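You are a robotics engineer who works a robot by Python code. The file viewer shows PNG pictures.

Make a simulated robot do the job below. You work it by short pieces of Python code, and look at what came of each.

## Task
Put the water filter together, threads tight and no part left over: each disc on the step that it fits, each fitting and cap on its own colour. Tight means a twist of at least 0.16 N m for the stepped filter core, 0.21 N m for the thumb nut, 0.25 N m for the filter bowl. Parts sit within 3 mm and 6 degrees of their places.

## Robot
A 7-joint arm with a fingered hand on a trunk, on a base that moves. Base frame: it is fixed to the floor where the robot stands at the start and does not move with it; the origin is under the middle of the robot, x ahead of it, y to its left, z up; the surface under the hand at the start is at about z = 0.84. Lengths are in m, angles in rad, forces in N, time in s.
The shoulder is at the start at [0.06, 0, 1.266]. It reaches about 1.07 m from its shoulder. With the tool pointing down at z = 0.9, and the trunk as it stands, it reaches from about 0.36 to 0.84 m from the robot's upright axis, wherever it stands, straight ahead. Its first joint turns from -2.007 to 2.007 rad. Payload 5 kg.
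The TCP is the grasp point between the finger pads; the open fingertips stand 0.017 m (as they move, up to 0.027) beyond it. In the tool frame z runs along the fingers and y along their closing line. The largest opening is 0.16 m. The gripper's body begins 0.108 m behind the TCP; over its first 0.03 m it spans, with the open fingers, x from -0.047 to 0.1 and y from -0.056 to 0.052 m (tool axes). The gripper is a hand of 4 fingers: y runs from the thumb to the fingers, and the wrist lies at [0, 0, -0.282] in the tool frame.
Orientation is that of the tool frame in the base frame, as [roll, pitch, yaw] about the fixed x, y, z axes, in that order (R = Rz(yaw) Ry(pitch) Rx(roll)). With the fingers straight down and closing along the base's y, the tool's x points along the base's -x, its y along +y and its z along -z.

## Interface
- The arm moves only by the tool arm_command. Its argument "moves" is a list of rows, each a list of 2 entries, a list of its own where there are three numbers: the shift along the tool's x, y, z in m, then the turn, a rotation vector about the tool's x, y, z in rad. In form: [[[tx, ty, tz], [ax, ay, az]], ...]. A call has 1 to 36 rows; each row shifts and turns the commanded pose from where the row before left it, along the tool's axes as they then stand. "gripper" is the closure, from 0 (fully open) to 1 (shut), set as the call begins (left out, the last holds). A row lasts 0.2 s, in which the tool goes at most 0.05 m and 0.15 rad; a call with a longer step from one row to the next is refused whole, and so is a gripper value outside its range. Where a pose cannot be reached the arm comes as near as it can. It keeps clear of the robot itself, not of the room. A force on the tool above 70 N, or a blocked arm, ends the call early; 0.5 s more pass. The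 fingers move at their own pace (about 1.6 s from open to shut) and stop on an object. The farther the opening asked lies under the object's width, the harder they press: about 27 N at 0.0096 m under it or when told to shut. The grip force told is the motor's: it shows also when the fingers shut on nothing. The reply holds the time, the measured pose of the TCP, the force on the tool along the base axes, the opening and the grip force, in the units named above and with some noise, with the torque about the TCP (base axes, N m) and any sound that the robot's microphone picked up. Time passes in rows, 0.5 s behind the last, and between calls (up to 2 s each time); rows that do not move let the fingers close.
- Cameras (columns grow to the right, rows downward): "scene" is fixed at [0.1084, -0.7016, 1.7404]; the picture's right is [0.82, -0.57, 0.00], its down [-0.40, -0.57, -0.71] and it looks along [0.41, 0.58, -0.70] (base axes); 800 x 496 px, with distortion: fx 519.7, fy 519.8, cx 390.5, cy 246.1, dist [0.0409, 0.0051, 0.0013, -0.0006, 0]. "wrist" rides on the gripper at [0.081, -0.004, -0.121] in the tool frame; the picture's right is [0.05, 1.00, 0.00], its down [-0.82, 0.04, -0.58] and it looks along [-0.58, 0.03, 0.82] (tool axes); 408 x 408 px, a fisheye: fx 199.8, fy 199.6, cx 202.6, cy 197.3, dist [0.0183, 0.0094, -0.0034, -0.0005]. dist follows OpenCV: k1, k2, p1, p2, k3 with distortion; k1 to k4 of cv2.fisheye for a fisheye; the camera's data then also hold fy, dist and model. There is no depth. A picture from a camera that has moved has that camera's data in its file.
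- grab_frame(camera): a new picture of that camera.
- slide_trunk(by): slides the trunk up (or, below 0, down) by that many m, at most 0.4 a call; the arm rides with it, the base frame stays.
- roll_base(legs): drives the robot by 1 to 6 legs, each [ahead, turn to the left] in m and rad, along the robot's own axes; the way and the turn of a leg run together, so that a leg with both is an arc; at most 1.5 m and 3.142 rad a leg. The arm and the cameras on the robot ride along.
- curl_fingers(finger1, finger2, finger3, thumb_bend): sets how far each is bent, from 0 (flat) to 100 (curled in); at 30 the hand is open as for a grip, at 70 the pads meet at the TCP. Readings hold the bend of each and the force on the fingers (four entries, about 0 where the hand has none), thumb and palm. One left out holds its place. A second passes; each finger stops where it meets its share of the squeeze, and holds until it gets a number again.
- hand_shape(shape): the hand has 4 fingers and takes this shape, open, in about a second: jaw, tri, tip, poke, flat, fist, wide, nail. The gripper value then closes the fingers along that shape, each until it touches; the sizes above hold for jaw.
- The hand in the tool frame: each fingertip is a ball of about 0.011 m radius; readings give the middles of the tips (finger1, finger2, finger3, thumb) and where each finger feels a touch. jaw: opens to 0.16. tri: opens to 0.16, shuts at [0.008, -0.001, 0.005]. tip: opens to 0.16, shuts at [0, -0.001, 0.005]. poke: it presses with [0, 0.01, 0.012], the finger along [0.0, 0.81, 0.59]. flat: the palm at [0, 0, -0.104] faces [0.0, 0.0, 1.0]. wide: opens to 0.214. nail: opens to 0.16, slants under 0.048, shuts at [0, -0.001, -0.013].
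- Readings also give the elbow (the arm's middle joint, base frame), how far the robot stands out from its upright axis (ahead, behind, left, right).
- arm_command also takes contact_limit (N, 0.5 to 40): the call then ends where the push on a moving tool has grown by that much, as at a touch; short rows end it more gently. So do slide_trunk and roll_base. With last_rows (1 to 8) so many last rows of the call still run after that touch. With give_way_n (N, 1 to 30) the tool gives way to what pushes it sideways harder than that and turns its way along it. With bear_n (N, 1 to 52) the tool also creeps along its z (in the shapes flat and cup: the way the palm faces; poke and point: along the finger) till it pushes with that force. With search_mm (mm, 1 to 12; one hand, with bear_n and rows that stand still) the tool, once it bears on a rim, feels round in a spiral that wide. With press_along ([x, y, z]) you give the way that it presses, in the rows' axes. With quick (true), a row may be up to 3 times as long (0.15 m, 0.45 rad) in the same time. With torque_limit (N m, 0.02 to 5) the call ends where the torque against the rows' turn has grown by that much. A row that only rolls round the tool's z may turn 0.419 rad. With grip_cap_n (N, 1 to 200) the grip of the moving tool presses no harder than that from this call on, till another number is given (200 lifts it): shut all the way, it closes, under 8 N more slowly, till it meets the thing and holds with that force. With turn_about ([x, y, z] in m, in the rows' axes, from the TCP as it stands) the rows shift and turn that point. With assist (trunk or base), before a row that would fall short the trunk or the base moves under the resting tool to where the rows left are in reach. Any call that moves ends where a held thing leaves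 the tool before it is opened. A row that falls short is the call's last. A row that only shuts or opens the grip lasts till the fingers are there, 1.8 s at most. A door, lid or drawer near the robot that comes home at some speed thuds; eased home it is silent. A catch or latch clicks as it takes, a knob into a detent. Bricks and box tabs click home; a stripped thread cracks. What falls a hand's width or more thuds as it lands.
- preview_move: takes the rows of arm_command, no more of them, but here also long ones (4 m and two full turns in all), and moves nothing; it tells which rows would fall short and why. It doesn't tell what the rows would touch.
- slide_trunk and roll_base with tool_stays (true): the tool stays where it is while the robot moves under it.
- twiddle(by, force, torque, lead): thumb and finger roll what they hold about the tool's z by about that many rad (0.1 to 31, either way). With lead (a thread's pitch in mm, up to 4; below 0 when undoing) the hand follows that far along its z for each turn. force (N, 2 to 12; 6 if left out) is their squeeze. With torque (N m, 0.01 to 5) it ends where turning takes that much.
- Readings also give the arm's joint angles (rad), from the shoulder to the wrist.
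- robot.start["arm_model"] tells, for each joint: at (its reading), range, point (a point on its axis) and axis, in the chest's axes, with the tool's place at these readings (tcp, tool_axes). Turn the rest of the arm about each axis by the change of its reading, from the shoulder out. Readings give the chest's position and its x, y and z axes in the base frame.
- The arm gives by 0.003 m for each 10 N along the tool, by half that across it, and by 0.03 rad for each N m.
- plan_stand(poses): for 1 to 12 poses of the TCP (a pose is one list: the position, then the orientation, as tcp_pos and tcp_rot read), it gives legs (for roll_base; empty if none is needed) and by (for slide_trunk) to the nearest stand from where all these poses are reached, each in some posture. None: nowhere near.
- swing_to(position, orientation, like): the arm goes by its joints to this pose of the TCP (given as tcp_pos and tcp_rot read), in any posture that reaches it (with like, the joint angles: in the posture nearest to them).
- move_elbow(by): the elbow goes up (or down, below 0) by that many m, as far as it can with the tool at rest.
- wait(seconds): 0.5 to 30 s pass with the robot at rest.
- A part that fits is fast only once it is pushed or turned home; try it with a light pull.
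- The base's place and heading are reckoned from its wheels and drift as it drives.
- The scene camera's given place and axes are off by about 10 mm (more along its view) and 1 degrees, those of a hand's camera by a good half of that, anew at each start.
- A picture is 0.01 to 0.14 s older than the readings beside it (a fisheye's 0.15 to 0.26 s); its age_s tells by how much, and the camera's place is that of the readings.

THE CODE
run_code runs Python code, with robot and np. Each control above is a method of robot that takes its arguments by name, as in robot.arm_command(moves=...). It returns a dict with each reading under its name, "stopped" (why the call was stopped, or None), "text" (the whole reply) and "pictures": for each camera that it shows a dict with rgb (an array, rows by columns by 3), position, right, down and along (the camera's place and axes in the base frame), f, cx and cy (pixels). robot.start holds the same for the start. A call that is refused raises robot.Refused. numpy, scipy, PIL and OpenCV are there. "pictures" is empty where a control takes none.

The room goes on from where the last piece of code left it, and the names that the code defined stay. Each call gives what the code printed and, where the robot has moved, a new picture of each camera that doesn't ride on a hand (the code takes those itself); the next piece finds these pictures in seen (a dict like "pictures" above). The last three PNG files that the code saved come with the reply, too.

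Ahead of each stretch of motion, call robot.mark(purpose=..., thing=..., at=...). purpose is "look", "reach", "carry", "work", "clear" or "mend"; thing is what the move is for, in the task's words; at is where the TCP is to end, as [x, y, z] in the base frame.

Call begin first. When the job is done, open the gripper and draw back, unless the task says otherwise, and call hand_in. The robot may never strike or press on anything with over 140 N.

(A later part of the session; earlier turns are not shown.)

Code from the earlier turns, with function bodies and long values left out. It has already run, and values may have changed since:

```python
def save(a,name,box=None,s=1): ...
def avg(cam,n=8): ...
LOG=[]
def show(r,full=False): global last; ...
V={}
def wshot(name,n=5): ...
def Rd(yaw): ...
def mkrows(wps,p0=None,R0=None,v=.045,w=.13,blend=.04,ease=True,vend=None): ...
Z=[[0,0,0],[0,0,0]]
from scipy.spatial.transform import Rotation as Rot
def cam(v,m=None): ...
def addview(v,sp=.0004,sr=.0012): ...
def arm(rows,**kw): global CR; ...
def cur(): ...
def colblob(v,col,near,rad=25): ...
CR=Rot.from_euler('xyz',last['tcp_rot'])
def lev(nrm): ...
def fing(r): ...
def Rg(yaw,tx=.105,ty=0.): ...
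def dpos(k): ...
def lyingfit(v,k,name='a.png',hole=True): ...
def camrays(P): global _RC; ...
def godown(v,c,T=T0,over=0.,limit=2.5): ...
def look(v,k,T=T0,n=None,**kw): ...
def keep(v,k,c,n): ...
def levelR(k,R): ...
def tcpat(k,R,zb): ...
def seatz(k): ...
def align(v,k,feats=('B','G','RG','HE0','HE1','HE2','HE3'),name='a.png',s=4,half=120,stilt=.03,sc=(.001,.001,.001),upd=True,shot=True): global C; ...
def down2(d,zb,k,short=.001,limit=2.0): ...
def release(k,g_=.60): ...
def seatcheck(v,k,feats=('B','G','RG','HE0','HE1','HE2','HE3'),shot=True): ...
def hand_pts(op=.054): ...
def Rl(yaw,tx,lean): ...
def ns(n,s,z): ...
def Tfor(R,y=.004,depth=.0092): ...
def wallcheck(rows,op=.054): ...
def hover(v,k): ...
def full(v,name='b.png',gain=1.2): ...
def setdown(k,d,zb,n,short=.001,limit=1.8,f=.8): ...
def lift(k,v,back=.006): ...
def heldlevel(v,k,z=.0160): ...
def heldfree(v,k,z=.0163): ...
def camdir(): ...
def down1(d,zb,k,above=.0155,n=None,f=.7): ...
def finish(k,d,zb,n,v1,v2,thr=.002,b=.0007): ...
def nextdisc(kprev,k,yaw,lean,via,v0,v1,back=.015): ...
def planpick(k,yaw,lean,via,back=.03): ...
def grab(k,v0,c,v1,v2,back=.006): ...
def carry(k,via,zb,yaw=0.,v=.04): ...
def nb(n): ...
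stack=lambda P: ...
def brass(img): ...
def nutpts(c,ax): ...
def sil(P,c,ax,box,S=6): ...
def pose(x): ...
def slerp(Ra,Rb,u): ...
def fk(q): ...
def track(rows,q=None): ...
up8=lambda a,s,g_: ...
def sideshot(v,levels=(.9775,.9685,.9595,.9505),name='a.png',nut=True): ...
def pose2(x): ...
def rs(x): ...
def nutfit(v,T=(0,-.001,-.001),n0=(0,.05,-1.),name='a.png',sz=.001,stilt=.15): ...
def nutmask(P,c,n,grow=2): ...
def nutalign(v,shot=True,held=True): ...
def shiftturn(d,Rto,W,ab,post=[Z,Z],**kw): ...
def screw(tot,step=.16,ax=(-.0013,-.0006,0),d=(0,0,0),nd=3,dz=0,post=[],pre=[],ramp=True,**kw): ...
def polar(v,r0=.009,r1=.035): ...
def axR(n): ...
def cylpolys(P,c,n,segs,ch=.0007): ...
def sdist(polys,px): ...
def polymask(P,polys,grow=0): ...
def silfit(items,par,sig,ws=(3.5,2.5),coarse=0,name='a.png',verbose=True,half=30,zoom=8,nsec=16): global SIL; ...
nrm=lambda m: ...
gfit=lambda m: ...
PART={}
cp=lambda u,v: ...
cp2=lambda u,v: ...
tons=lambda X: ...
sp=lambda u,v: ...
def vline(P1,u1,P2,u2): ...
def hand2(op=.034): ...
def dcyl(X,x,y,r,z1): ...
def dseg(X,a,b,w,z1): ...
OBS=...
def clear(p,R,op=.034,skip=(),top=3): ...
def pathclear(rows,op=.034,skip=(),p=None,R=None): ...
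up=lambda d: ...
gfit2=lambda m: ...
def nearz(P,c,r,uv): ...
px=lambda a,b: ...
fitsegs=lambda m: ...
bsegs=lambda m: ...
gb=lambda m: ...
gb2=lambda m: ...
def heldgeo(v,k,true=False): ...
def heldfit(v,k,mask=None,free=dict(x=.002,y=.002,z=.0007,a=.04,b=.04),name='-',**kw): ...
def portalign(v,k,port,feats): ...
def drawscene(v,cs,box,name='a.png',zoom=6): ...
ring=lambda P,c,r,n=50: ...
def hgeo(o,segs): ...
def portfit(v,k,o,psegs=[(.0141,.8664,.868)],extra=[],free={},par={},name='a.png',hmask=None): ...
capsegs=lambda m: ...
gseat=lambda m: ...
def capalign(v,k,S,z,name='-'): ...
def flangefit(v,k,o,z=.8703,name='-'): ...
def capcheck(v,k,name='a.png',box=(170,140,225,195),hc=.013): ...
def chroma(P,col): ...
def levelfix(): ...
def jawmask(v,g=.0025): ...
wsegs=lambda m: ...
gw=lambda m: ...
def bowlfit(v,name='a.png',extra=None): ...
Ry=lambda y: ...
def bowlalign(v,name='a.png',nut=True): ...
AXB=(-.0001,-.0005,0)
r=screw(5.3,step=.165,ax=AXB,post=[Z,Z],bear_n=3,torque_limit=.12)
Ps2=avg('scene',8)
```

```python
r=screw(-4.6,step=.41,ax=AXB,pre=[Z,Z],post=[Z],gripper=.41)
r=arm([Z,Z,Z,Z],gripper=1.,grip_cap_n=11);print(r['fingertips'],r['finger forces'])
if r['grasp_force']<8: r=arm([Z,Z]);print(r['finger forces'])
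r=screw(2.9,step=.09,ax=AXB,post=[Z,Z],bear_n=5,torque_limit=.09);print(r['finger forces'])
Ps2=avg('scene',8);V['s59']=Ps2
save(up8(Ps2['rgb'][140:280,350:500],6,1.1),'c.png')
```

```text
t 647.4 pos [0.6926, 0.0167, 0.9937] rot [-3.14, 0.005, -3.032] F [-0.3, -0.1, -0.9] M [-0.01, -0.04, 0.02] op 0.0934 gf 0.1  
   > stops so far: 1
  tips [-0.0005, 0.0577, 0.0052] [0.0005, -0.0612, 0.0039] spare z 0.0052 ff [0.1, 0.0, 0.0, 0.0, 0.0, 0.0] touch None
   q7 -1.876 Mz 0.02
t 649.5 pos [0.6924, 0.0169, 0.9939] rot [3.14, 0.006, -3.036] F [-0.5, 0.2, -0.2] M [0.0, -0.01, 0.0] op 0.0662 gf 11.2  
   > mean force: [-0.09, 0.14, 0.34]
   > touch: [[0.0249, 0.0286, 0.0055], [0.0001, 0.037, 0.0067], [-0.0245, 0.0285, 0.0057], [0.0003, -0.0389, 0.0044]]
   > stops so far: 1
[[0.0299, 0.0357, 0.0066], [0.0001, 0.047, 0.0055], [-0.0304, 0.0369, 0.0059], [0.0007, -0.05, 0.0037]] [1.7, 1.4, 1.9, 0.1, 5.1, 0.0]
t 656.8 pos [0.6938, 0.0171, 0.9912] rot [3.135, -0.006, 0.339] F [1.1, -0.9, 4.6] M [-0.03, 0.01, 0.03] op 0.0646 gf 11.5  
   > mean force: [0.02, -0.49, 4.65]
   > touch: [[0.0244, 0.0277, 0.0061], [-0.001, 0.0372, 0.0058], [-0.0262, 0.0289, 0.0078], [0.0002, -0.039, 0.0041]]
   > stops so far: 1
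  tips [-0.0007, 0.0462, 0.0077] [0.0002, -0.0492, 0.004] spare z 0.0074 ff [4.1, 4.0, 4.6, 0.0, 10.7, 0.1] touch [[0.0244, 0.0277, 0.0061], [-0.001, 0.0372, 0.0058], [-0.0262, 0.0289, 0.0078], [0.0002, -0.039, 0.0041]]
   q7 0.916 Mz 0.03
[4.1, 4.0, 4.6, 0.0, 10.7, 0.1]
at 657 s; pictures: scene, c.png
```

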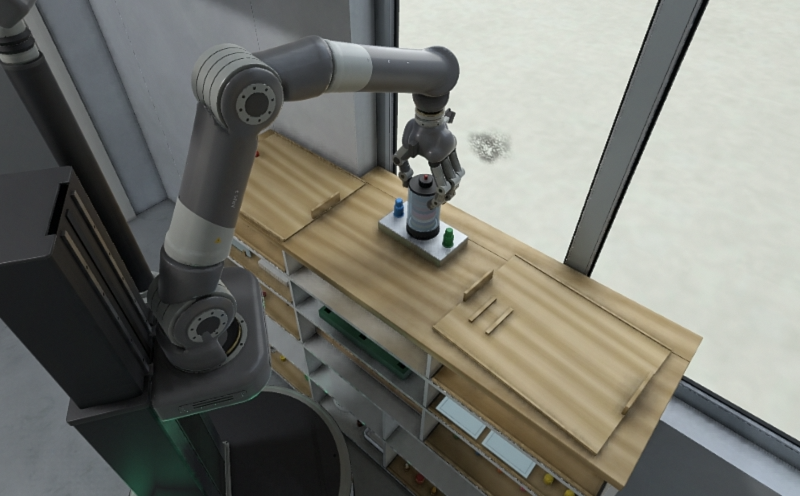

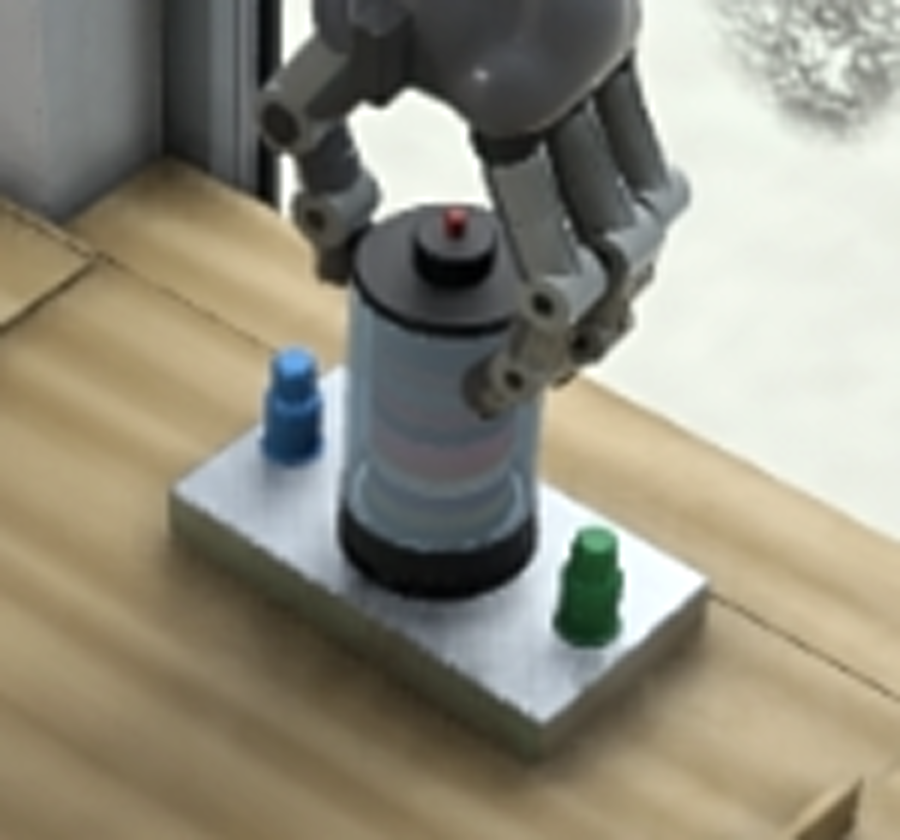

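```python
r=screw(1.9,step=.075,ax=AXB,post=[Z,Z],bear_n=5,torque_limit=.09);print(r['finger forces'])
Ps2=avg('scene',8);V['s60']=Ps2
save(up8(Ps2['rgb'][140:280,350:500],6,1.1),'c.png')
```

```text
t 662.8 pos [0.6919, 0.017, 0.9909] rot [-3.141, -0.002, -1.559] F [-0.3, 0.7, 3.7] M [0.0, 0.05, 0.04] op 0.0647 gf 11.0  
   > mean force: [-0.36, 0.44, 4.95]
   > touch: [[0.0249, 0.0274, 0.0059], [0.0004, 0.0376, 0.0054], [-0.0253, 0.0282, 0.0072], [0.0002, -0.0404, 0.0043]]
   > stops so far: 1
  tips [-0.0001, 0.0465, 0.0058] [0.0002, -0.0492, 0.004] spare z 0.0056 ff [4.1, 3.8, 4.7, 0.0, 11.0, 0.1] touch [[0.0249, 0.0274, 0.0059], [0.0004, 0.0376, 0.0054], [-0.0253, 0.0282, 0.0072], [0.0002, -0.0404, 0.0043]]
   q7 2.723 Mz 0.04
[4.1, 3.8, 4.7, 0.0, 11.0, 0.1]
at 663 s; pictures: scene, c.png
```

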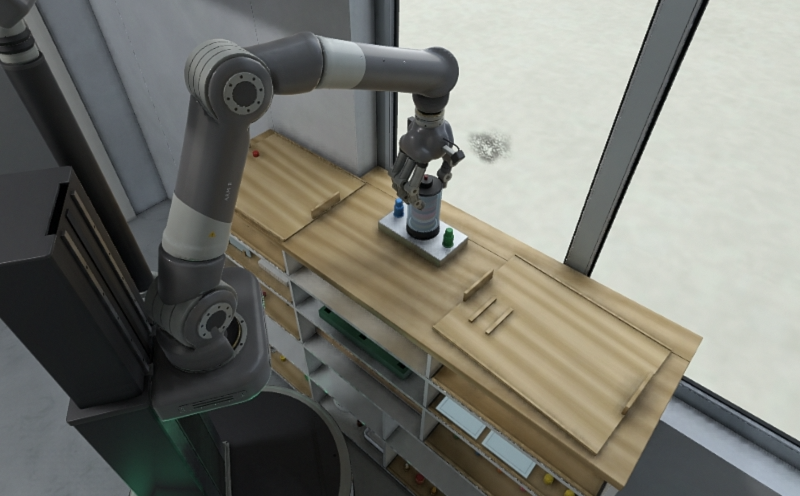

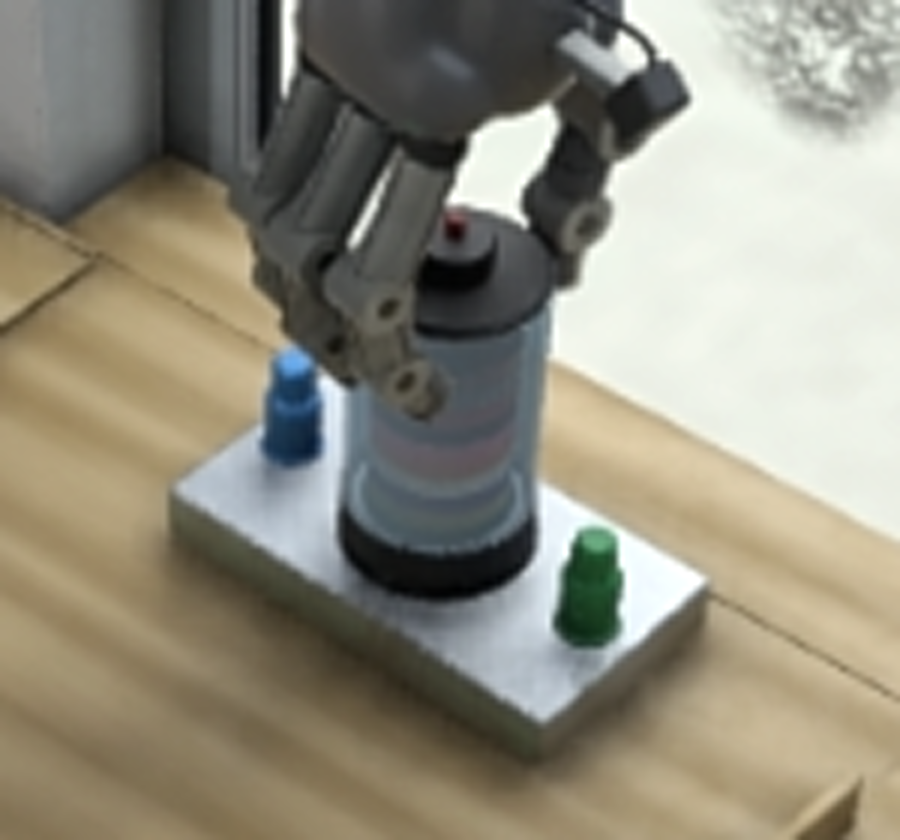

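```python
r=screw(-4.2,step=.41,ax=AXB,pre=[Z,Z],post=[Z],gripper=.41)
r=arm([Z,Z,Z,Z,Z],gripper=1.,grip_cap_n=11);print(r['fingertips'],r['finger forces'])
if r['grasp_force']<8: r=arm([Z,Z]);print(r['finger forces'])
r=screw(2.6,step=.08,ax=AXB,post=[Z,Z],bear_n=5,torque_limit=.09);print(r['finger forces'])
Ps2=avg('scene',8);V['s61']=Ps2
save(up8(Ps2['rgb'][140:280,350:500],6,1.1),'c.png')
```

```text
t 667.6 pos [0.6911, 0.0181, 0.9877] rot [3.139, 0.004, 2.641] F [0.2, 0.1, -0.3] M [-0.01, 0.0, 0.02] op 0.0945 gf 0.1  
   > stops so far: 1
  tips [-0.0002, 0.0576, 0.0061] [0.0004, -0.0602, 0.0036] spare z 0.0068 ff [0.0, 0.0, 0.0, 0.0, 0.0, 0.0] touch None
   q7 -1.286 Mz 0.02
t 669.9 pos [0.6911, 0.018, 0.9875] rot [3.137, 0.004, 2.641] F [-0.1, 0.8, -0.4] M [0.03, -0.02, 0.0] op 0.0651 gf 11.0  
   > mean force: [0.06, 0.37, -0.02]
   > touch: [[0.0241, 0.0287, 0.0057], [0.0012, 0.0395, 0.0073], [-0.0249, 0.0298, 0.0068], [-0.0014, -0.0395, 0.0046]]
   > stops so far: 1
[[0.0299, 0.0364, 0.0059], [-0.0001, 0.047, 0.0064], [-0.0305, 0.0371, 0.0069], [0.0, -0.0496, 0.0043]] [2.8, 2.9, 3.0, 0.0, 9.0, 0.0]
t 677.4 pos [0.6935, 0.017, 0.9852] rot [3.141, -0.005, 0.041] F [3.9, 1.1, 4.9] M [-0.02, 0.02, 0.07] op 0.0645 gf 10.8  
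   > mean force: [3.62, 0.61, 5.17]
   > touch: [[0.0252, 0.0282, 0.0058], [0.0008, 0.0385, 0.0058], [-0.0246, 0.0296, 0.0075], [-0.0011, -0.0391, 0.0041]]
   > stops so far: 1
  tips [-0.0004, 0.0474, 0.0059] [0.0, -0.0496, 0.0043] spare z 0.0064 ff [4.7, 3.8, 4.0, 0.0, 12.3, 0.1] touch [[0.0252, 0.0282, 0.0058], [0.0008, 0.0385, 0.0058], [-0.0246, 0.0296, 0.0075], [-0.0011, -0.0391, 0.0041]]
   q7 1.203 Mz 0.07
[4.7, 3.8, 4.0, 0.0, 12.3, 0.1]
at 677 s; pictures: scene, c.png
```

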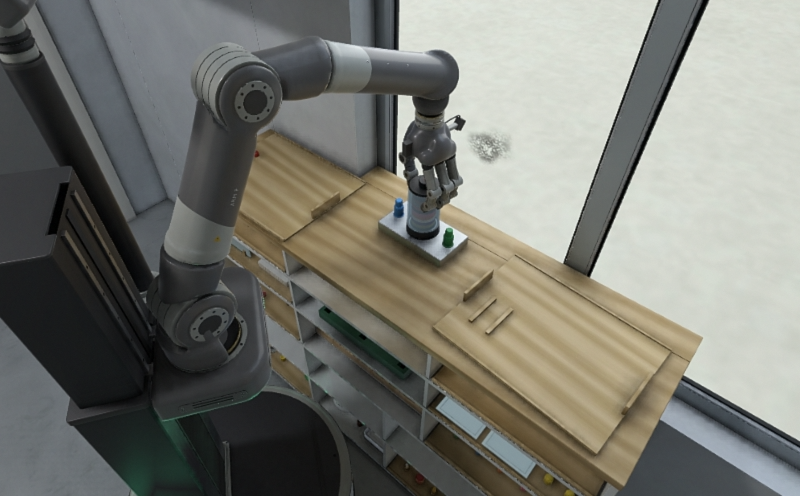

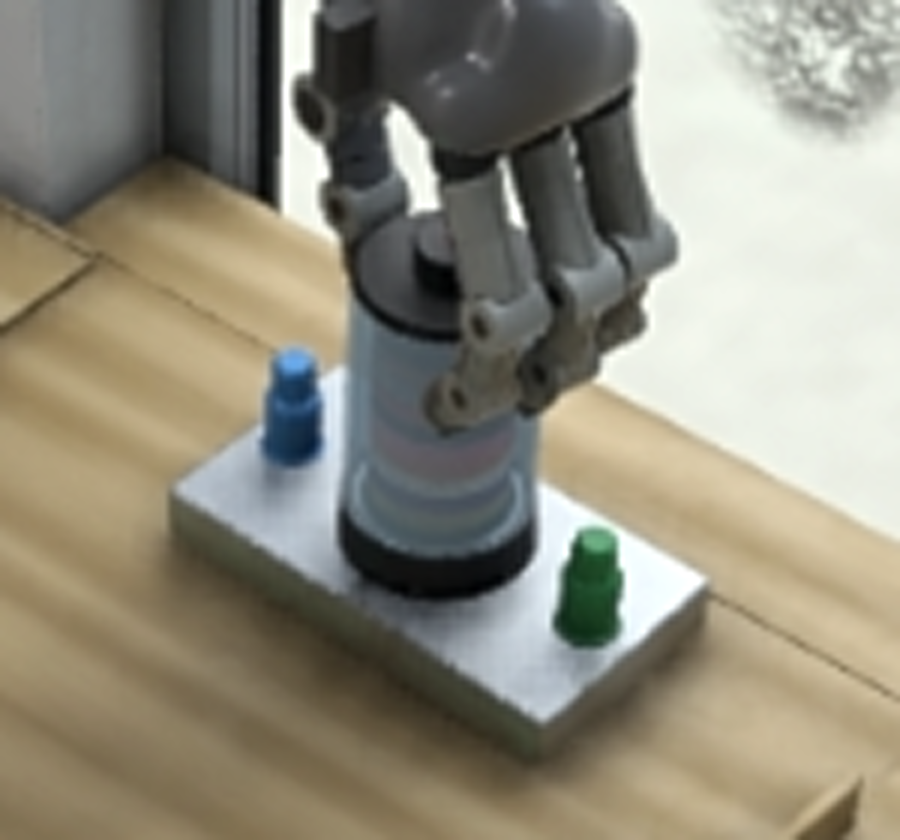

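```python
r=screw(1.55,step=.06,ax=AXB,d=(.0007,.0001,0),post=[Z,Z],bear_n=6,torque_limit=.09);print(r['finger forces'])
Ps2=avg('scene',8);V['s62']=Ps2
save(up8(Ps2['rgb'][140:280,350:500],6,1.1),'c.png')
```

```text
t 680.3 pos [0.6933, 0.0165, 0.9849] rot [-3.142, -0.007, -0.556] F [0.2, -0.4, 1.7] M [-0.04, 0.03, -0.15] op 0.0645 gf 11.1 STOP: stopped in row 12: the torque grew by the amount asked; the commanded pose is now the measured one
   > touch: [[0.0242, 0.029, 0.0063], [0.0011, 0.0378, 0.006], [-0.0242, 0.0288, 0.0073], [-0.0014, -0.0384, 0.0043]]
   > stops so far: 1
   > stopped in row 12: the torque grew by the amount asked; the commanded pose is now the measured one
  tips [-0.0004, 0.0474, 0.0059] [0.0, -0.0496, 0.0043] spare z 0.0077 ff [4.3, 4.2, 5.2, 0.0, 11.7, 0.1] touch [[0.0242, 0.029, 0.0063], [0.0011, 0.0378, 0.006], [-0.0242, 0.0288, 0.0073], [-0.0014, -0.0384, 0.0043]]
   q7 1.772 Mz -0.15
[4.3, 4.2, 5.2, 0.0, 11.7, 0.1]
at 680 s; pictures: scene, c.png
```

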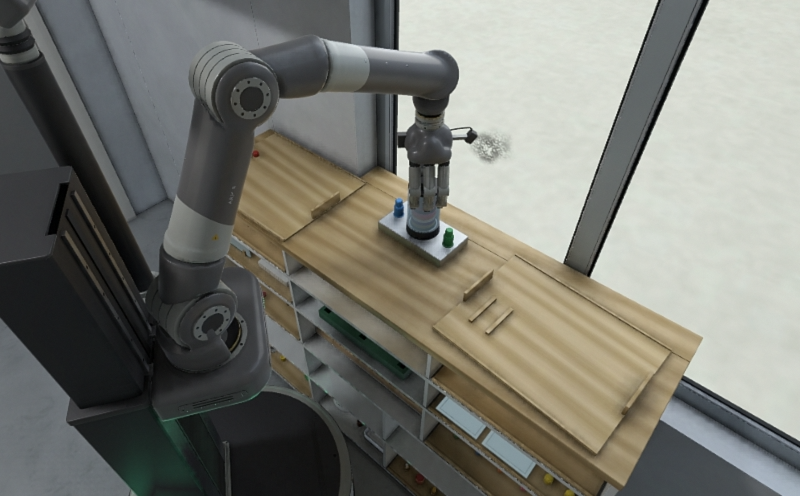

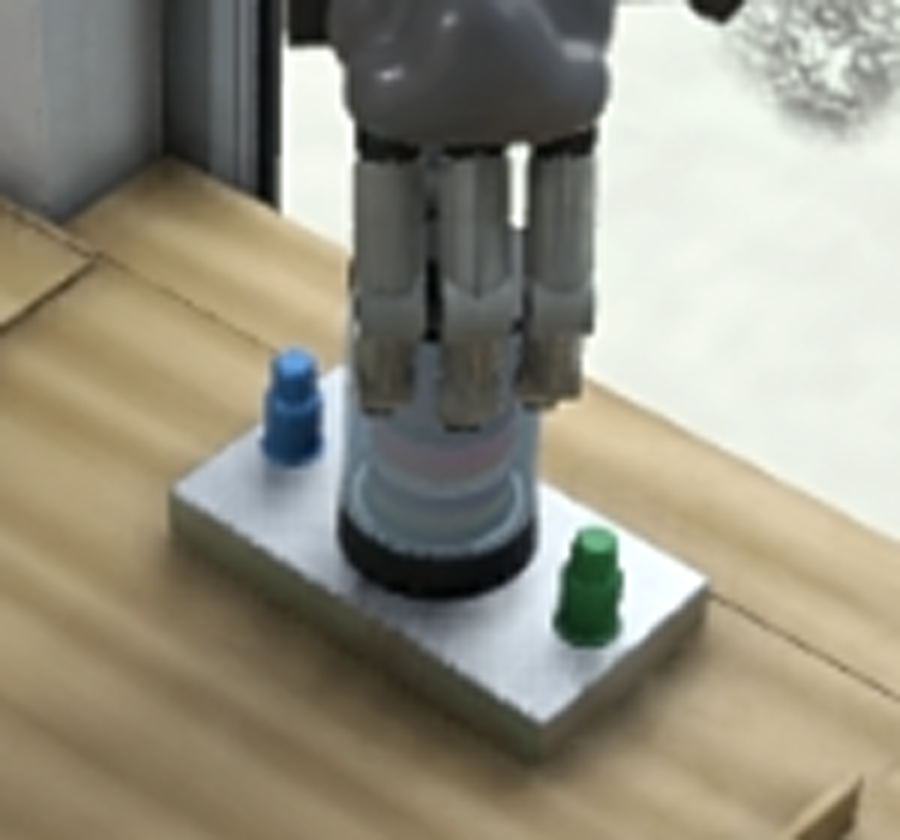

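```python
r=screw(.04,step=.01,ramp=False,ax=AXB,post=[Z,Z,Z],bear_n=10,grip_cap_n=18);print(r['finger forces'])
ms=[robot.wait(seconds=.5)['moment'][2] for i in range(1)];print(ms)
def headyaw(v,ref='s61'):
    o=[]
    for col,u in(('g',(448,237)),('b',(399,208))): o.append(colblob(v,col,u,11)[0]-colblob(ref,col,u,11)[0])
    print('fitting px shifts',np.round(o,2).tolist())
V['s63']=avg('scene',8);headyaw('s62');headyaw('s63')
```

```text
t 681.9 pos [0.6933, 0.0157, 0.9839] rot [-3.141, -0.013, -0.587] F [-0.6, -0.3, 9.9] M [-0.02, 0.03, 0.2] op 0.0645 gf 17.9  
   > mean force: [-0.83, -0.48, 10.06]
   > touch: [[0.0258, 0.0285, 0.0054], [0.0015, 0.0371, 0.0057], [-0.025, 0.03, 0.0058], [-0.0008, -0.0391, 0.004]]
   > stops so far: 1
  tips [-0.0004, 0.0474, 0.0059] [0.0, -0.0487, 0.0047] spare z 0.0066 ff [7.4, 5.9, 7.2, 0.0, 18.0, 0.0] touch [[0.0258, 0.0285, 0.0054], [0.0015, 0.0371, 0.0057], [-0.025, 0.03, 0.0058], [-0.0008, -0.0391, 0.004]]
   q7 1.806 Mz 0.2
[7.4, 5.9, 7.2, 0.0, 18.0, 0.0]
[0.21]
fitting px shifts [[0.08, -0.15], [-0.16, -0.34]]
fitting px shifts [[0.28, -0.18], [-0.07, -0.87]]
at 682 s; pictures: scene
```

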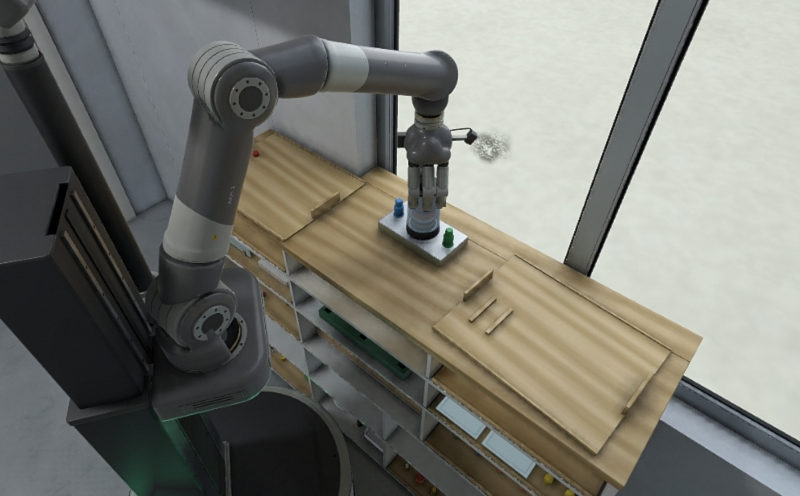

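```python
r=screw(.027,step=.009,ramp=False,ax=AXB,post=[Z,Z,Z],bear_n=12);print(r['finger forces'])
ms=[robot.wait(seconds=.5)['moment'][2] for i in range(1)];print(ms)
V['s64']=avg('scene',10)
a=V['s61']['rgb'][180:280,370:480];b=V['s64']['rgb'][180:280,370:480]
save(np.hstack([up8(b,5,1.1),up8(np.clip(128+2*(b.astype(float)-a),0,255),5,1.)]),'a.png')
```

```text
t 683.7 pos [0.6933, 0.0157, 0.9838] rot [-3.14, -0.009, -0.606] F [-1.3, -0.8, 11.2] M [-0.05, 0.02, 0.34] op 0.0644 gf 17.4  
   > mean force: [-0.21, -1.06, 11.9]
   > touch: [[0.0251, 0.0282, 0.0064], [0.0003, 0.0379, 0.0061], [-0.0247, 0.0301, 0.0063], [-0.0008, -0.0384, 0.0036]]
   > stops so far: 1
  tips [-0.0004, 0.0474, 0.0059] [0.0, -0.0487, 0.0047] spare z 0.0066 ff [7.9, 5.9, 6.9, 0.0, 18.0, 0.0] touch [[0.0251, 0.0282, 0.0064], [0.0003, 0.0379, 0.0061], [-0.0247, 0.0301, 0.0063], [-0.0008, -0.0384, 0.0036]]
   q7 1.822 Mz 0.34
[7.9, 5.9, 6.9, 0.0, 18.0, 0.0]
[0.32]
at 684 s; pictures: scene, a.png
```

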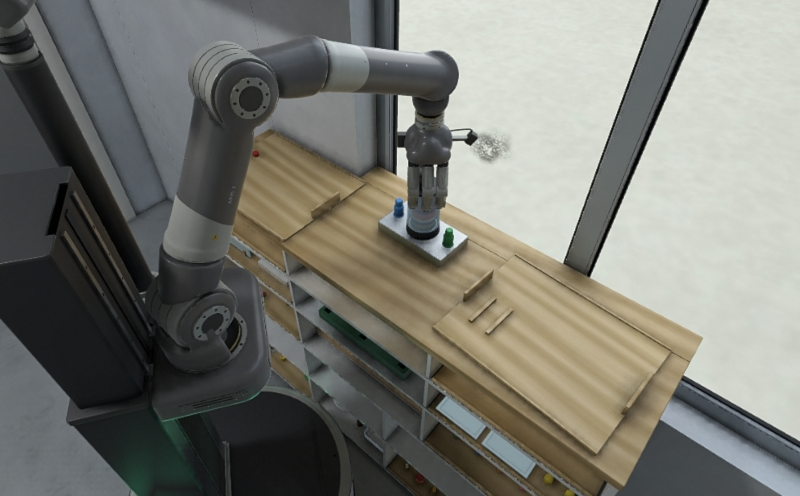

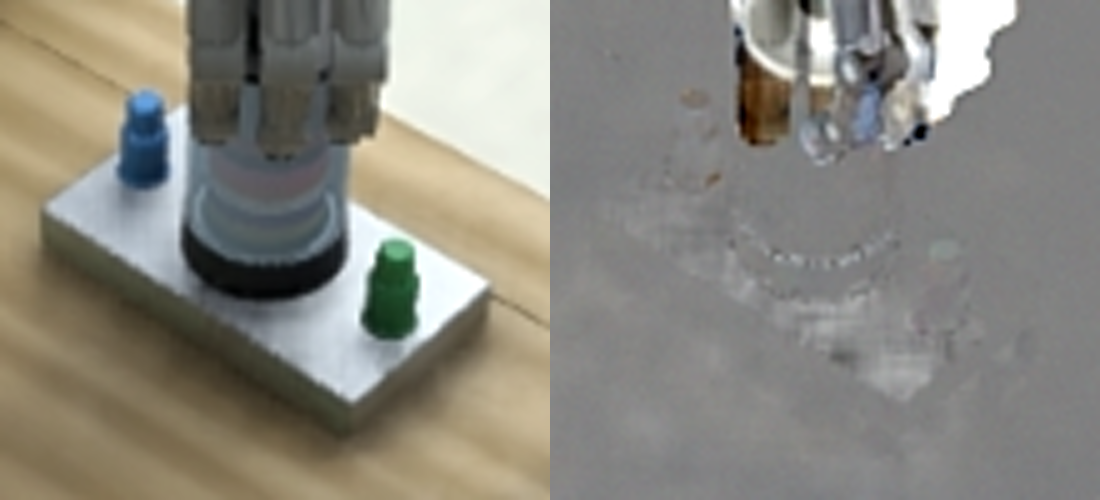

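```python
r=screw(.012,step=.006,ramp=False,ax=AXB,post=[Z,Z,Z],bear_n=12)
ms=[robot.wait(seconds=.5)['moment'][2] for i in range(1)];print(ms)
V['s65']=avg('scene',10);Ps2=cam('s65')
a=V['s61']['rgb'][180:280,370:480];b=V['s65']['rgb'][180:280,370:480]
save(np.hstack([up8(b,5,1.1),up8(np.clip(128+2*(b.astype(float)-a),0,255),5,1.)]),'a.png')
Ps0=cam('s58')
PART['rc']=silfit([(Ps0,gfit,None)],dict(x=.489,y=.5525,z=.846,r=.0088,h=.0145,a=0.,b=0.),dict(x=.006,y=.006,r=.001,h=.001),coarse=3,half=18,zoom=12,name='b.png')
print([v for v in V if v[0]=='w'][-100:][:5])
```

```text
t 685.4 pos [0.6933, 0.0157, 0.9837] rot [-3.14, -0.008, -0.619] F [0.5, -1.2, 11.2] M [-0.08, -0.01, 0.34] op 0.0644 gf 17.9  
   > mean force: [-0.24, -0.61, 11.72]
   > touch: [[0.0252, 0.0286, 0.0063], [0.0, 0.0379, 0.0059], [-0.0249, 0.0298, 0.0056], [-0.002, -0.0388, 0.0041]]
   > stops so far: 1
  tips [-0.0004, 0.0474, 0.0059] [0.0, -0.0487, 0.0047] spare z 0.0066 ff [8.2, 5.9, 7.0, 0.0, 18.0, 0.0] touch [[0.0252, 0.0286, 0.0063], [0.0, 0.0379, 0.0059], [-0.0249, 0.0298, 0.0056], [-0.002, -0.0388, 0.0041]]
   q7 1.833 Mz 0.34
[0.31]
x=489.1(0.62) y=552.9(0.96) r=8.4(0.57) h=14.1(0.87) | bias -0.03 blur 0.63 rms 3.2
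['w113', 'w114', 'w115', 'w116', 'w117']
at 686 s; pictures: scene, a.png, b.png
```

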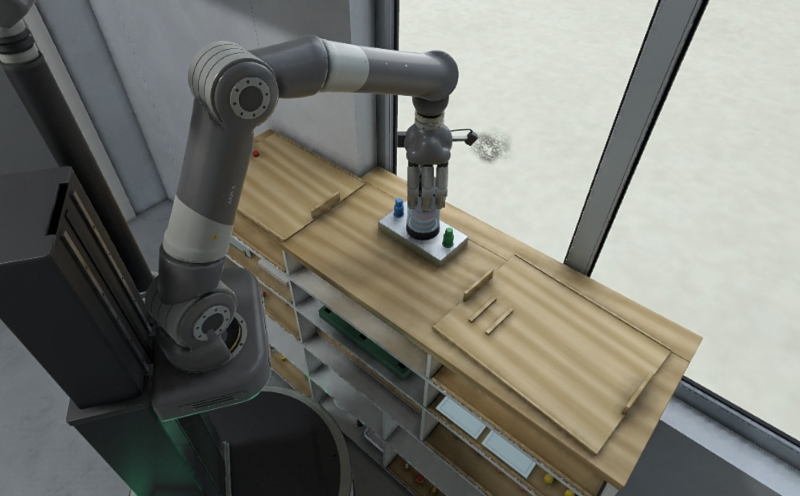

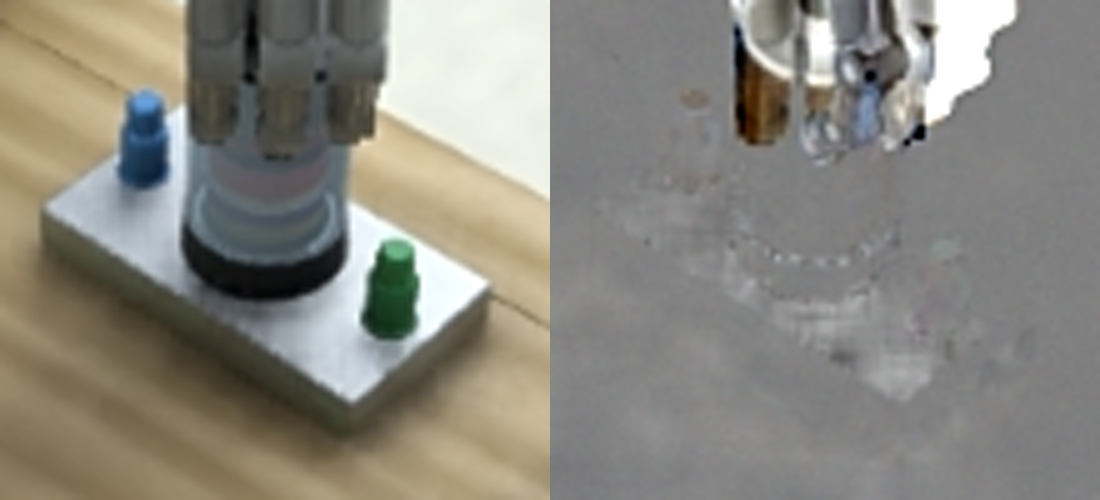

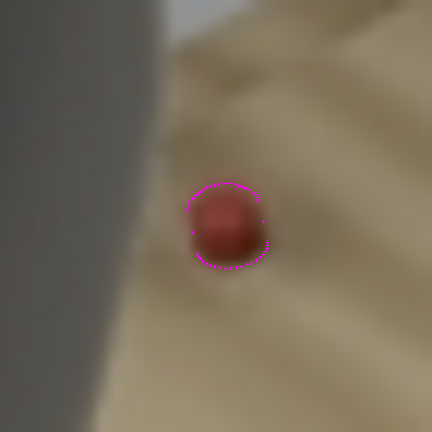

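```python
wshot('w201',8)
r=screw(.05,step=.01,ramp=False,ax=AXB,post=[Z,Z,Z],bear_n=8,grip_cap_n=22)
ms=[robot.wait(seconds=.5)['moment'][2] for i in range(1)];print(ms)
V['s66']=avg('scene',10);wshot('w202',8)
a=V['s65']['rgb'][180:280,370:480];b=V['s66']['rgb'][180:280,370:480]
save(np.hstack([up8(b,5,1.1),up8(np.clip(128+3*(b.astype(float)-a),0,255),5,1.)]),'a.png')
save(np.hstack([up8(V[v]['rgb'][90:240,130:270],5,1.7) for v in('w201','w202')]),'b.png')
```

```text
t 687.7 pos [0.6934, 0.0158, 0.9837] rot [-3.141, -0.006, -0.664] F [-0.4, -0.7, 8.4] M [-0.01, 0.03, 0.45] op 0.0644 gf 21.9  
   > mean force: [-0.47, -1.14, 7.94]
   > touch: [[0.0253, 0.0287, 0.0063], [-0.0006, 0.0388, 0.0062], [-0.0247, 0.0303, 0.0067], [-0.0012, -0.0394, 0.0042]]
   > stops so far: 1
  tips [-0.0004, 0.0474, 0.0059] [0.0, -0.0487, 0.0047] spare z 0.0066 ff [10.4, 7.2, 7.1, 0.0, 21.1, 0.0] touch [[0.0253, 0.0287, 0.0063], [-0.0006, 0.0388, 0.0062], [-0.0247, 0.0303, 0.0067], [-0.0012, -0.0394, 0.0042]]
   q7 1.878 Mz 0.45
[0.44]
at 688 s; pictures: scene, a.png, b.png
```

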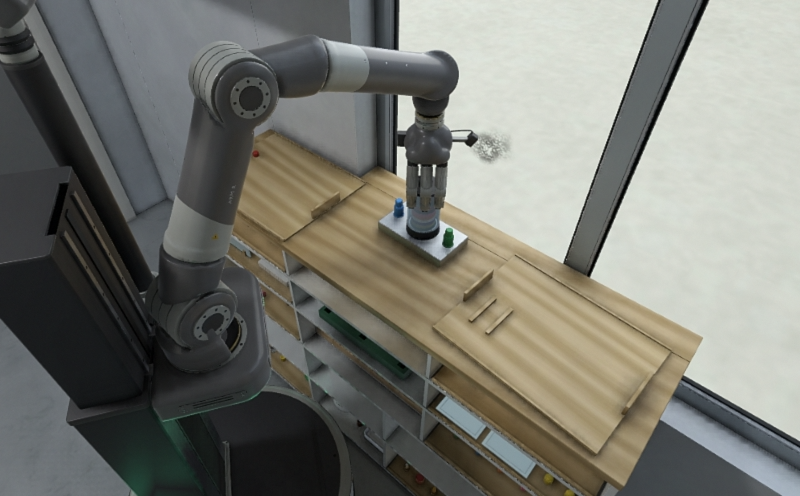

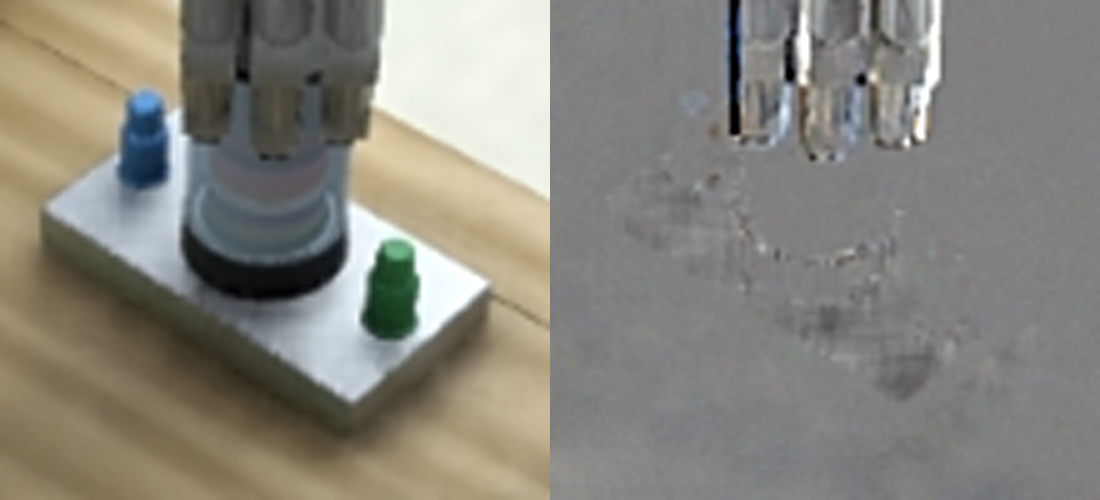

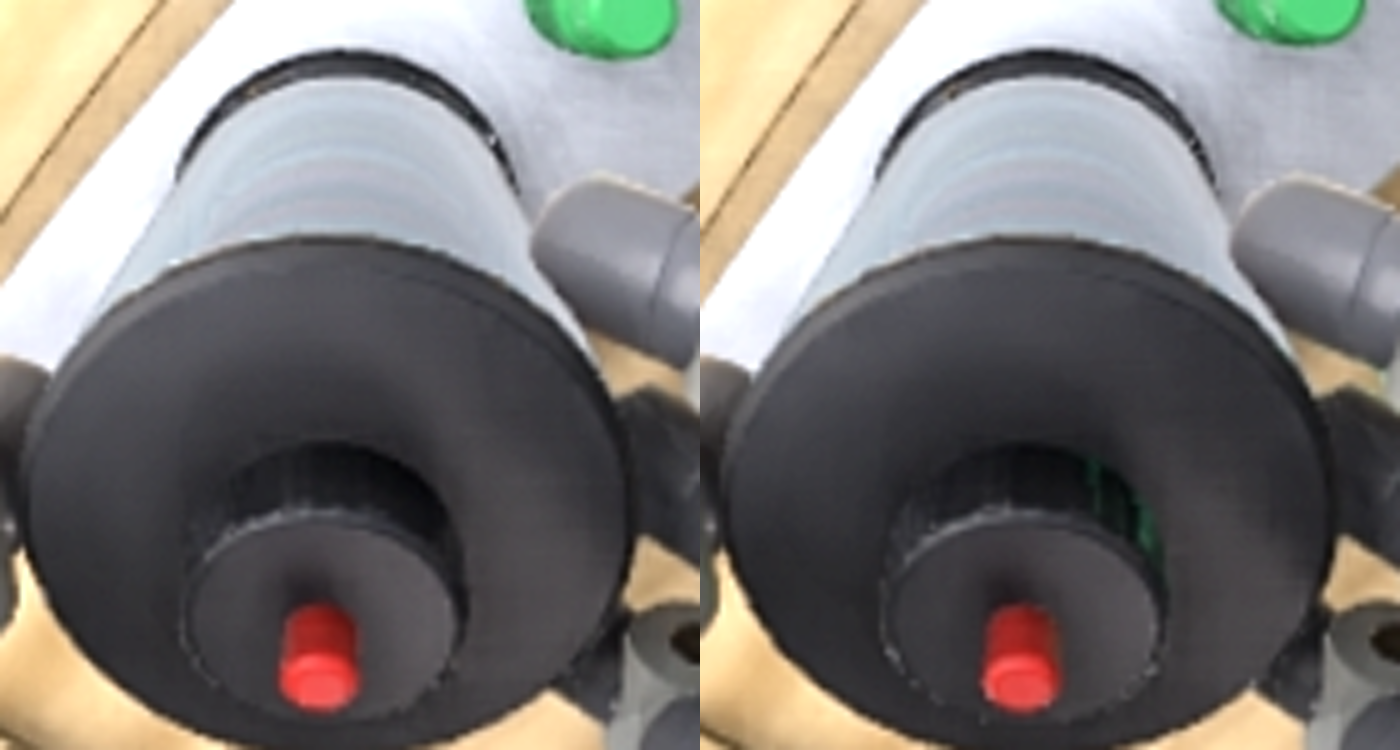

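```python
for L in LOG:
    if L['tcp_pos'][1]>.44 and L['tcp_pos'][2]<.87: print(L['clock'],L['tcp_pos'],L['elbow'],L['joint angles'])
print()
for L in LOG[-40::4]: print(L['clock'],L['elbow'],L['joint angles'])
BW=[.6925,.0168]
OBS['bowl']=lambda X:np.minimum.reduce([dcyl(X,*BW,.040,.999),dcyl(X,*BW,.016,1.013),dcyl(X,*BW,.005,1.023)]);OBS.pop('stack',None)
OBS['lh']=lambda X:np.minimum(dseg(X,ns(.535,.448,0)[:2],ns(.635,.448,0)[:2],.004,.873),dseg(X,ns(.535,.079,0)[:2],ns(.635,.079,0)[:2],.004,.873))
rcp=np.array([.489,.5527,0])
for y in(-3.3,-3.45,-3.6,-3.75,-2.2,-2.0,.97): print(y,clear(rcp+[0,0,.865],Rg(y,.033,0),.028))
```

```text
240.0 [0.5506, 0.5467, 0.8692] [0.3218, 0.2033, 1.2668] [-1.229, 0.777, 0.204, 1.216, -0.674, 1.246, -1.002]
275.0 [0.4229, 0.5266, 0.8687] [0.3049, 0.1777, 1.3046] [-1.199, 0.654, 0.372, 1.456, -0.637, 1.253, -1.58]
325.1 [0.5621, 0.4546, 0.8692] [0.3514, 0.1387, 1.2957] [-0.974, 0.672, 0.38, 1.433, -0.707, 1.225, -0.972]
360.2 [0.3481, 0.4834, 0.8638] [0.3039, 0.137, 1.3276] [-1.038, 0.567, 0.644, 1.709, -0.712, 1.175, -0.674]
361.9 [0.3503, 0.4842, 0.8651] [0.3063, 0.1373, 1.3284] [-1.038, 0.569, 0.642, 1.705, -0.714, 1.176, -0.677]

583.3 [0.3709, -0.2784, 1.2098] [0.497, 0.948, 0.024, 0.888, -0.436, 1.555, -2.103]
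592.6 [0.3189, -0.0212, 1.3636] [-0.333, 0.379, 0.283, 1.73, -0.429, 1.192, -0.735]
596.9 [0.3232, -0.0223, 1.3642] [-0.333, 0.387, 0.283, 1.737, -0.426, 1.171, -0.723]
605.2 [0.3222, -0.1802, 1.3346] [0.37, 0.531, 0.182, 1.365, -0.524, 1.484, -2.817]
612.5 [0.3062, -0.0714, 1.3683] [0.028, 0.358, 0.642, 1.272, -0.831, 1.913, -2.934]
617.8 [0.3177, -0.0852, 1.3644] [0.096, 0.4, 0.684, 1.557, -0.703, 1.511, -2.716]
633.3 [0.3192, -0.0769, 1.3632] [0.033, 0.389, 0.6, 1.562, -0.663, 1.494, -2.541]
647.4 [0.315, -0.0654, 1.3669] [-0.066, 0.37, 0.463, 1.573, -0.595, 1.464, -1.876]
667.6 [0.3138, -0.0522, 1.3671] [-0.152, 0.361, 0.353, 1.583, -0.545, 1.44, -1.286]
681.9 [0.312, -0.004, 1.3681] [-0.546, 0.351, -0.152, 1.59, -0.356, 1.415, 1.806]
-3.3 [(-6, 'lh', 'thumb'), (20, 'wall', 'cam'), (108, 'glass', 'cam')]
-3.45 [(-4, 'lh', 'thumb'), (24, 'wall', 'cam'), (112, 'glass', 'cam')]
-3.6 [(1, 'lh', 'thumb'), (30, 'wall', 'cam'), (118, 'glass', 'cam')]
-3.75 [(7, 'lh', 'thumb'), (37, 'wall', 'cam'), (125, 'glass', 'cam')]
-2.2 [(-5, 'lh', 'thumb'), (8, 'wall', 'spare'), (96, 'glass', 'spare')]
-2.0 [(-5, 'wall', 'spare'), (-2, 'lh', 'thumb'), (83, 'glass', 'spare')]
0.97 [(-10, 'lh', 'spare'), (47, 'wall', 'box'), (128, 'over', 'wrist')]
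at 688 s; pictures: none, as the robot has not moved
```

```python
RRC=Rg(-3.78,.033,0);p0=cur()[0]
wps=[(p0+[0,0,.075],Rd(-3.8)),(ns(.60,-.09,1.055),Rg(-3.78,.01,0)),(ns(.575,.02,.965),RRC),(ns(.575,.17,.928),RRC),(ns(.60,.35,.925),RRC),(rcp+[0,0,.905],RRC)]
rows=mkrows(wps,p0,CR,v=.045,w=.14,blend=.035)+[Z,Z]
pathclear(rows,.088);print(robot.preview_move(moves=rows)['text'])
tr=track(rows);print(tr[-1][0].round(2),[e[1][3].round(2).tolist() for e in tr[::4]])
p,R=cur();o=[]
for a in rows:
    p=p+R.apply(a[0]);R=R*Rot.from_rotvec(a[1]);o.append(clear(p,R,.088,top=1)[0])
print(o)
```

```text
rows 20 [(6, 'bowl', 'thumb', 0), (23, 'over', 'wrist', 6), (26, 'lh', 'thumb', 17), (27, 'wall', 'thumb', 17)] every row is in reach
every row is in reach
fingertips at the last pose, as now bent (base frame): [[0.49, 0.506, 0.897], [0.459, 0.514, 0.897], [0.442, 0.541, 0.897], [0.516, 0.591, 0.896]]
[-1.31  0.79  0.11  1.08 -0.54  1.56  2.83] [[0.31, -0.0, 1.37], [0.22, -0.01, 1.4], [0.24, 0.03, 1.39], [0.28, 0.11, 1.36], [0.31, 0.21, 1.28]]
[(6, 'bowl', 'thumb'), (36, 'bowl', 'thumb'), (50, 'bowl', 'thumb'), (68, 'bowl', 'thumb'), (54, 'over', 'wrist'), (31, 'over', 'wrist'), (23, 'over', 'wrist'), (30, 'over', 'wrist'), (41, 'over', 'wrist'), (51, 'over', 'wrist'), (48, 'lh', 'spare'), (51, 'lh', 'spare'), (62, 'wall', 'thumb'), (57, 'wall', 'thumb'), (51, 'wall', 'thumb'), (42, 'wall', 'thumb'), (32, 'lh', 'thumb'), (26, 'lh', 'thumb'), (26, 'lh', 'thumb'), (26, 'lh', 'thumb')]
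at 688 s; pictures: scene
```

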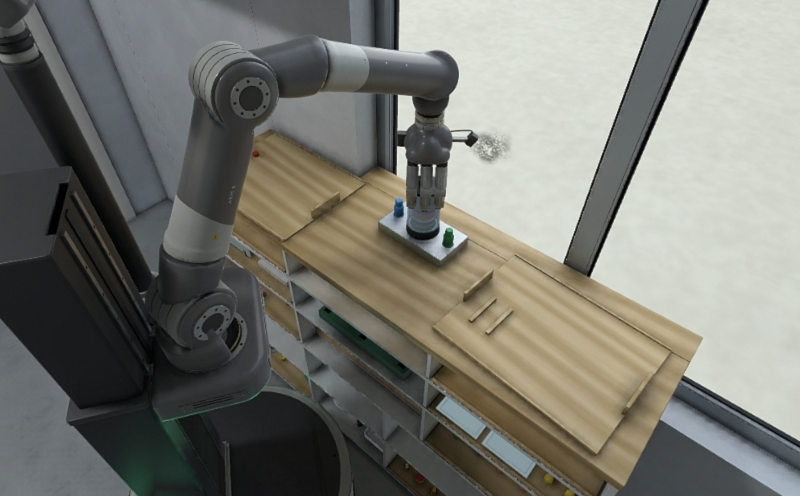

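```python
robot.mark(purpose='clear',thing='filter bowl',at=[0.693,0.016,1.055])
r=show(robot.hand_shape(shape='tip'));fing(r);CR=Rot.from_euler('xyz',last['tcp_rot']) if (CR.inv()*Rot.from_euler('xyz',last['tcp_rot'])).magnitude()>.03 else CR
robot.mark(purpose='reach',thing='red cap',at=[0.489,0.5527,0.865])
p0=cur()[0]
wps=[(p0+[0,0,.078],Rd(-3.8)),(ns(.595,-.115,1.055),Rg(-3.78,.01,0)),(ns(.572,-.01,.962),RRC),(ns(.575,.12,.925),RRC),(ns(.60,.35,.922),RRC),(rcp+[0,0,.903],RRC)]
rows=mkrows(wps,p0,CR,v=.045,w=.14,blend=.035)+[Z,Z]
pathclear(rows,.096)
r=arm(rows,gripper=.4);fing(r);print(r['joint angles'],r['elbow'])
wshot('w203');addview('w203');full('w203','b.png');Pw=cam('w203')
m=silfit([(Pw,gfit,None)],{**PART['rc'],'r':.0088,'h':.015},dict(x=.01,y=.01),coarse=5,name=None)
PART['rc']=silfit([(Pw,gfit,None)],m,dict(x=.01,y=.01,r=.001,h=.001),half=28,zoom=10)
```

```text
t 689.1 pos [0.6926, 0.0162, 0.9796] rot [3.14, -0.003, -0.679] F [-0.9, 0.7, 0.0] M [-0.01, 0.02, -0.02] op 0.159 gf 0.0  
   > stops so far: 1
  tips [0.0007, 0.0884, 0.0067] [0.0003, -0.0885, 0.0062] spare z -0.0077 ff [0.0, 0.0, 0.1, 0.0, 0.0, 0.0] touch None
rows 20 [(9, 'bowl', 'thumb', 0), (24, 'wall', 'thumb', 17), (26, 'lh', 'thumb', 17), (42, 'over', 'wrist', 6)] every row is in reach
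t 693.3 pos [0.4882, 0.5537, 0.9042] rot [3.111, 0.002, -0.639] F [0.0, -0.5, 0.4] M [0.01, -0.01, 0.04] op 0.0968 gf 0.0  
   > mean force: [0.13, 0.04, 0.06]
   > stops so far: 1
  tips [0.0, 0.0578, 0.0076] [0.0002, -0.0613, 0.0039] spare z -0.0129 ff [0.1, 0.0, 0.1, 0.0, 0.0, 0.1] touch None
[-1.306, 0.796, 0.117, 1.07, -0.541, 1.562, 2.829] [0.3093, 0.2203, 1.2602]
x=489.7(0.25) y=553.1(0.19) | bias -0.14 blur 0.79 rms 4.7
x=489.5(0.29) y=553.3(0.20) r=8.4(0.21) h=14.5(0.84) | bias -0.01 blur 0.72 rms 4.3
at 693 s; pictures: scene, b.png, a.png
```

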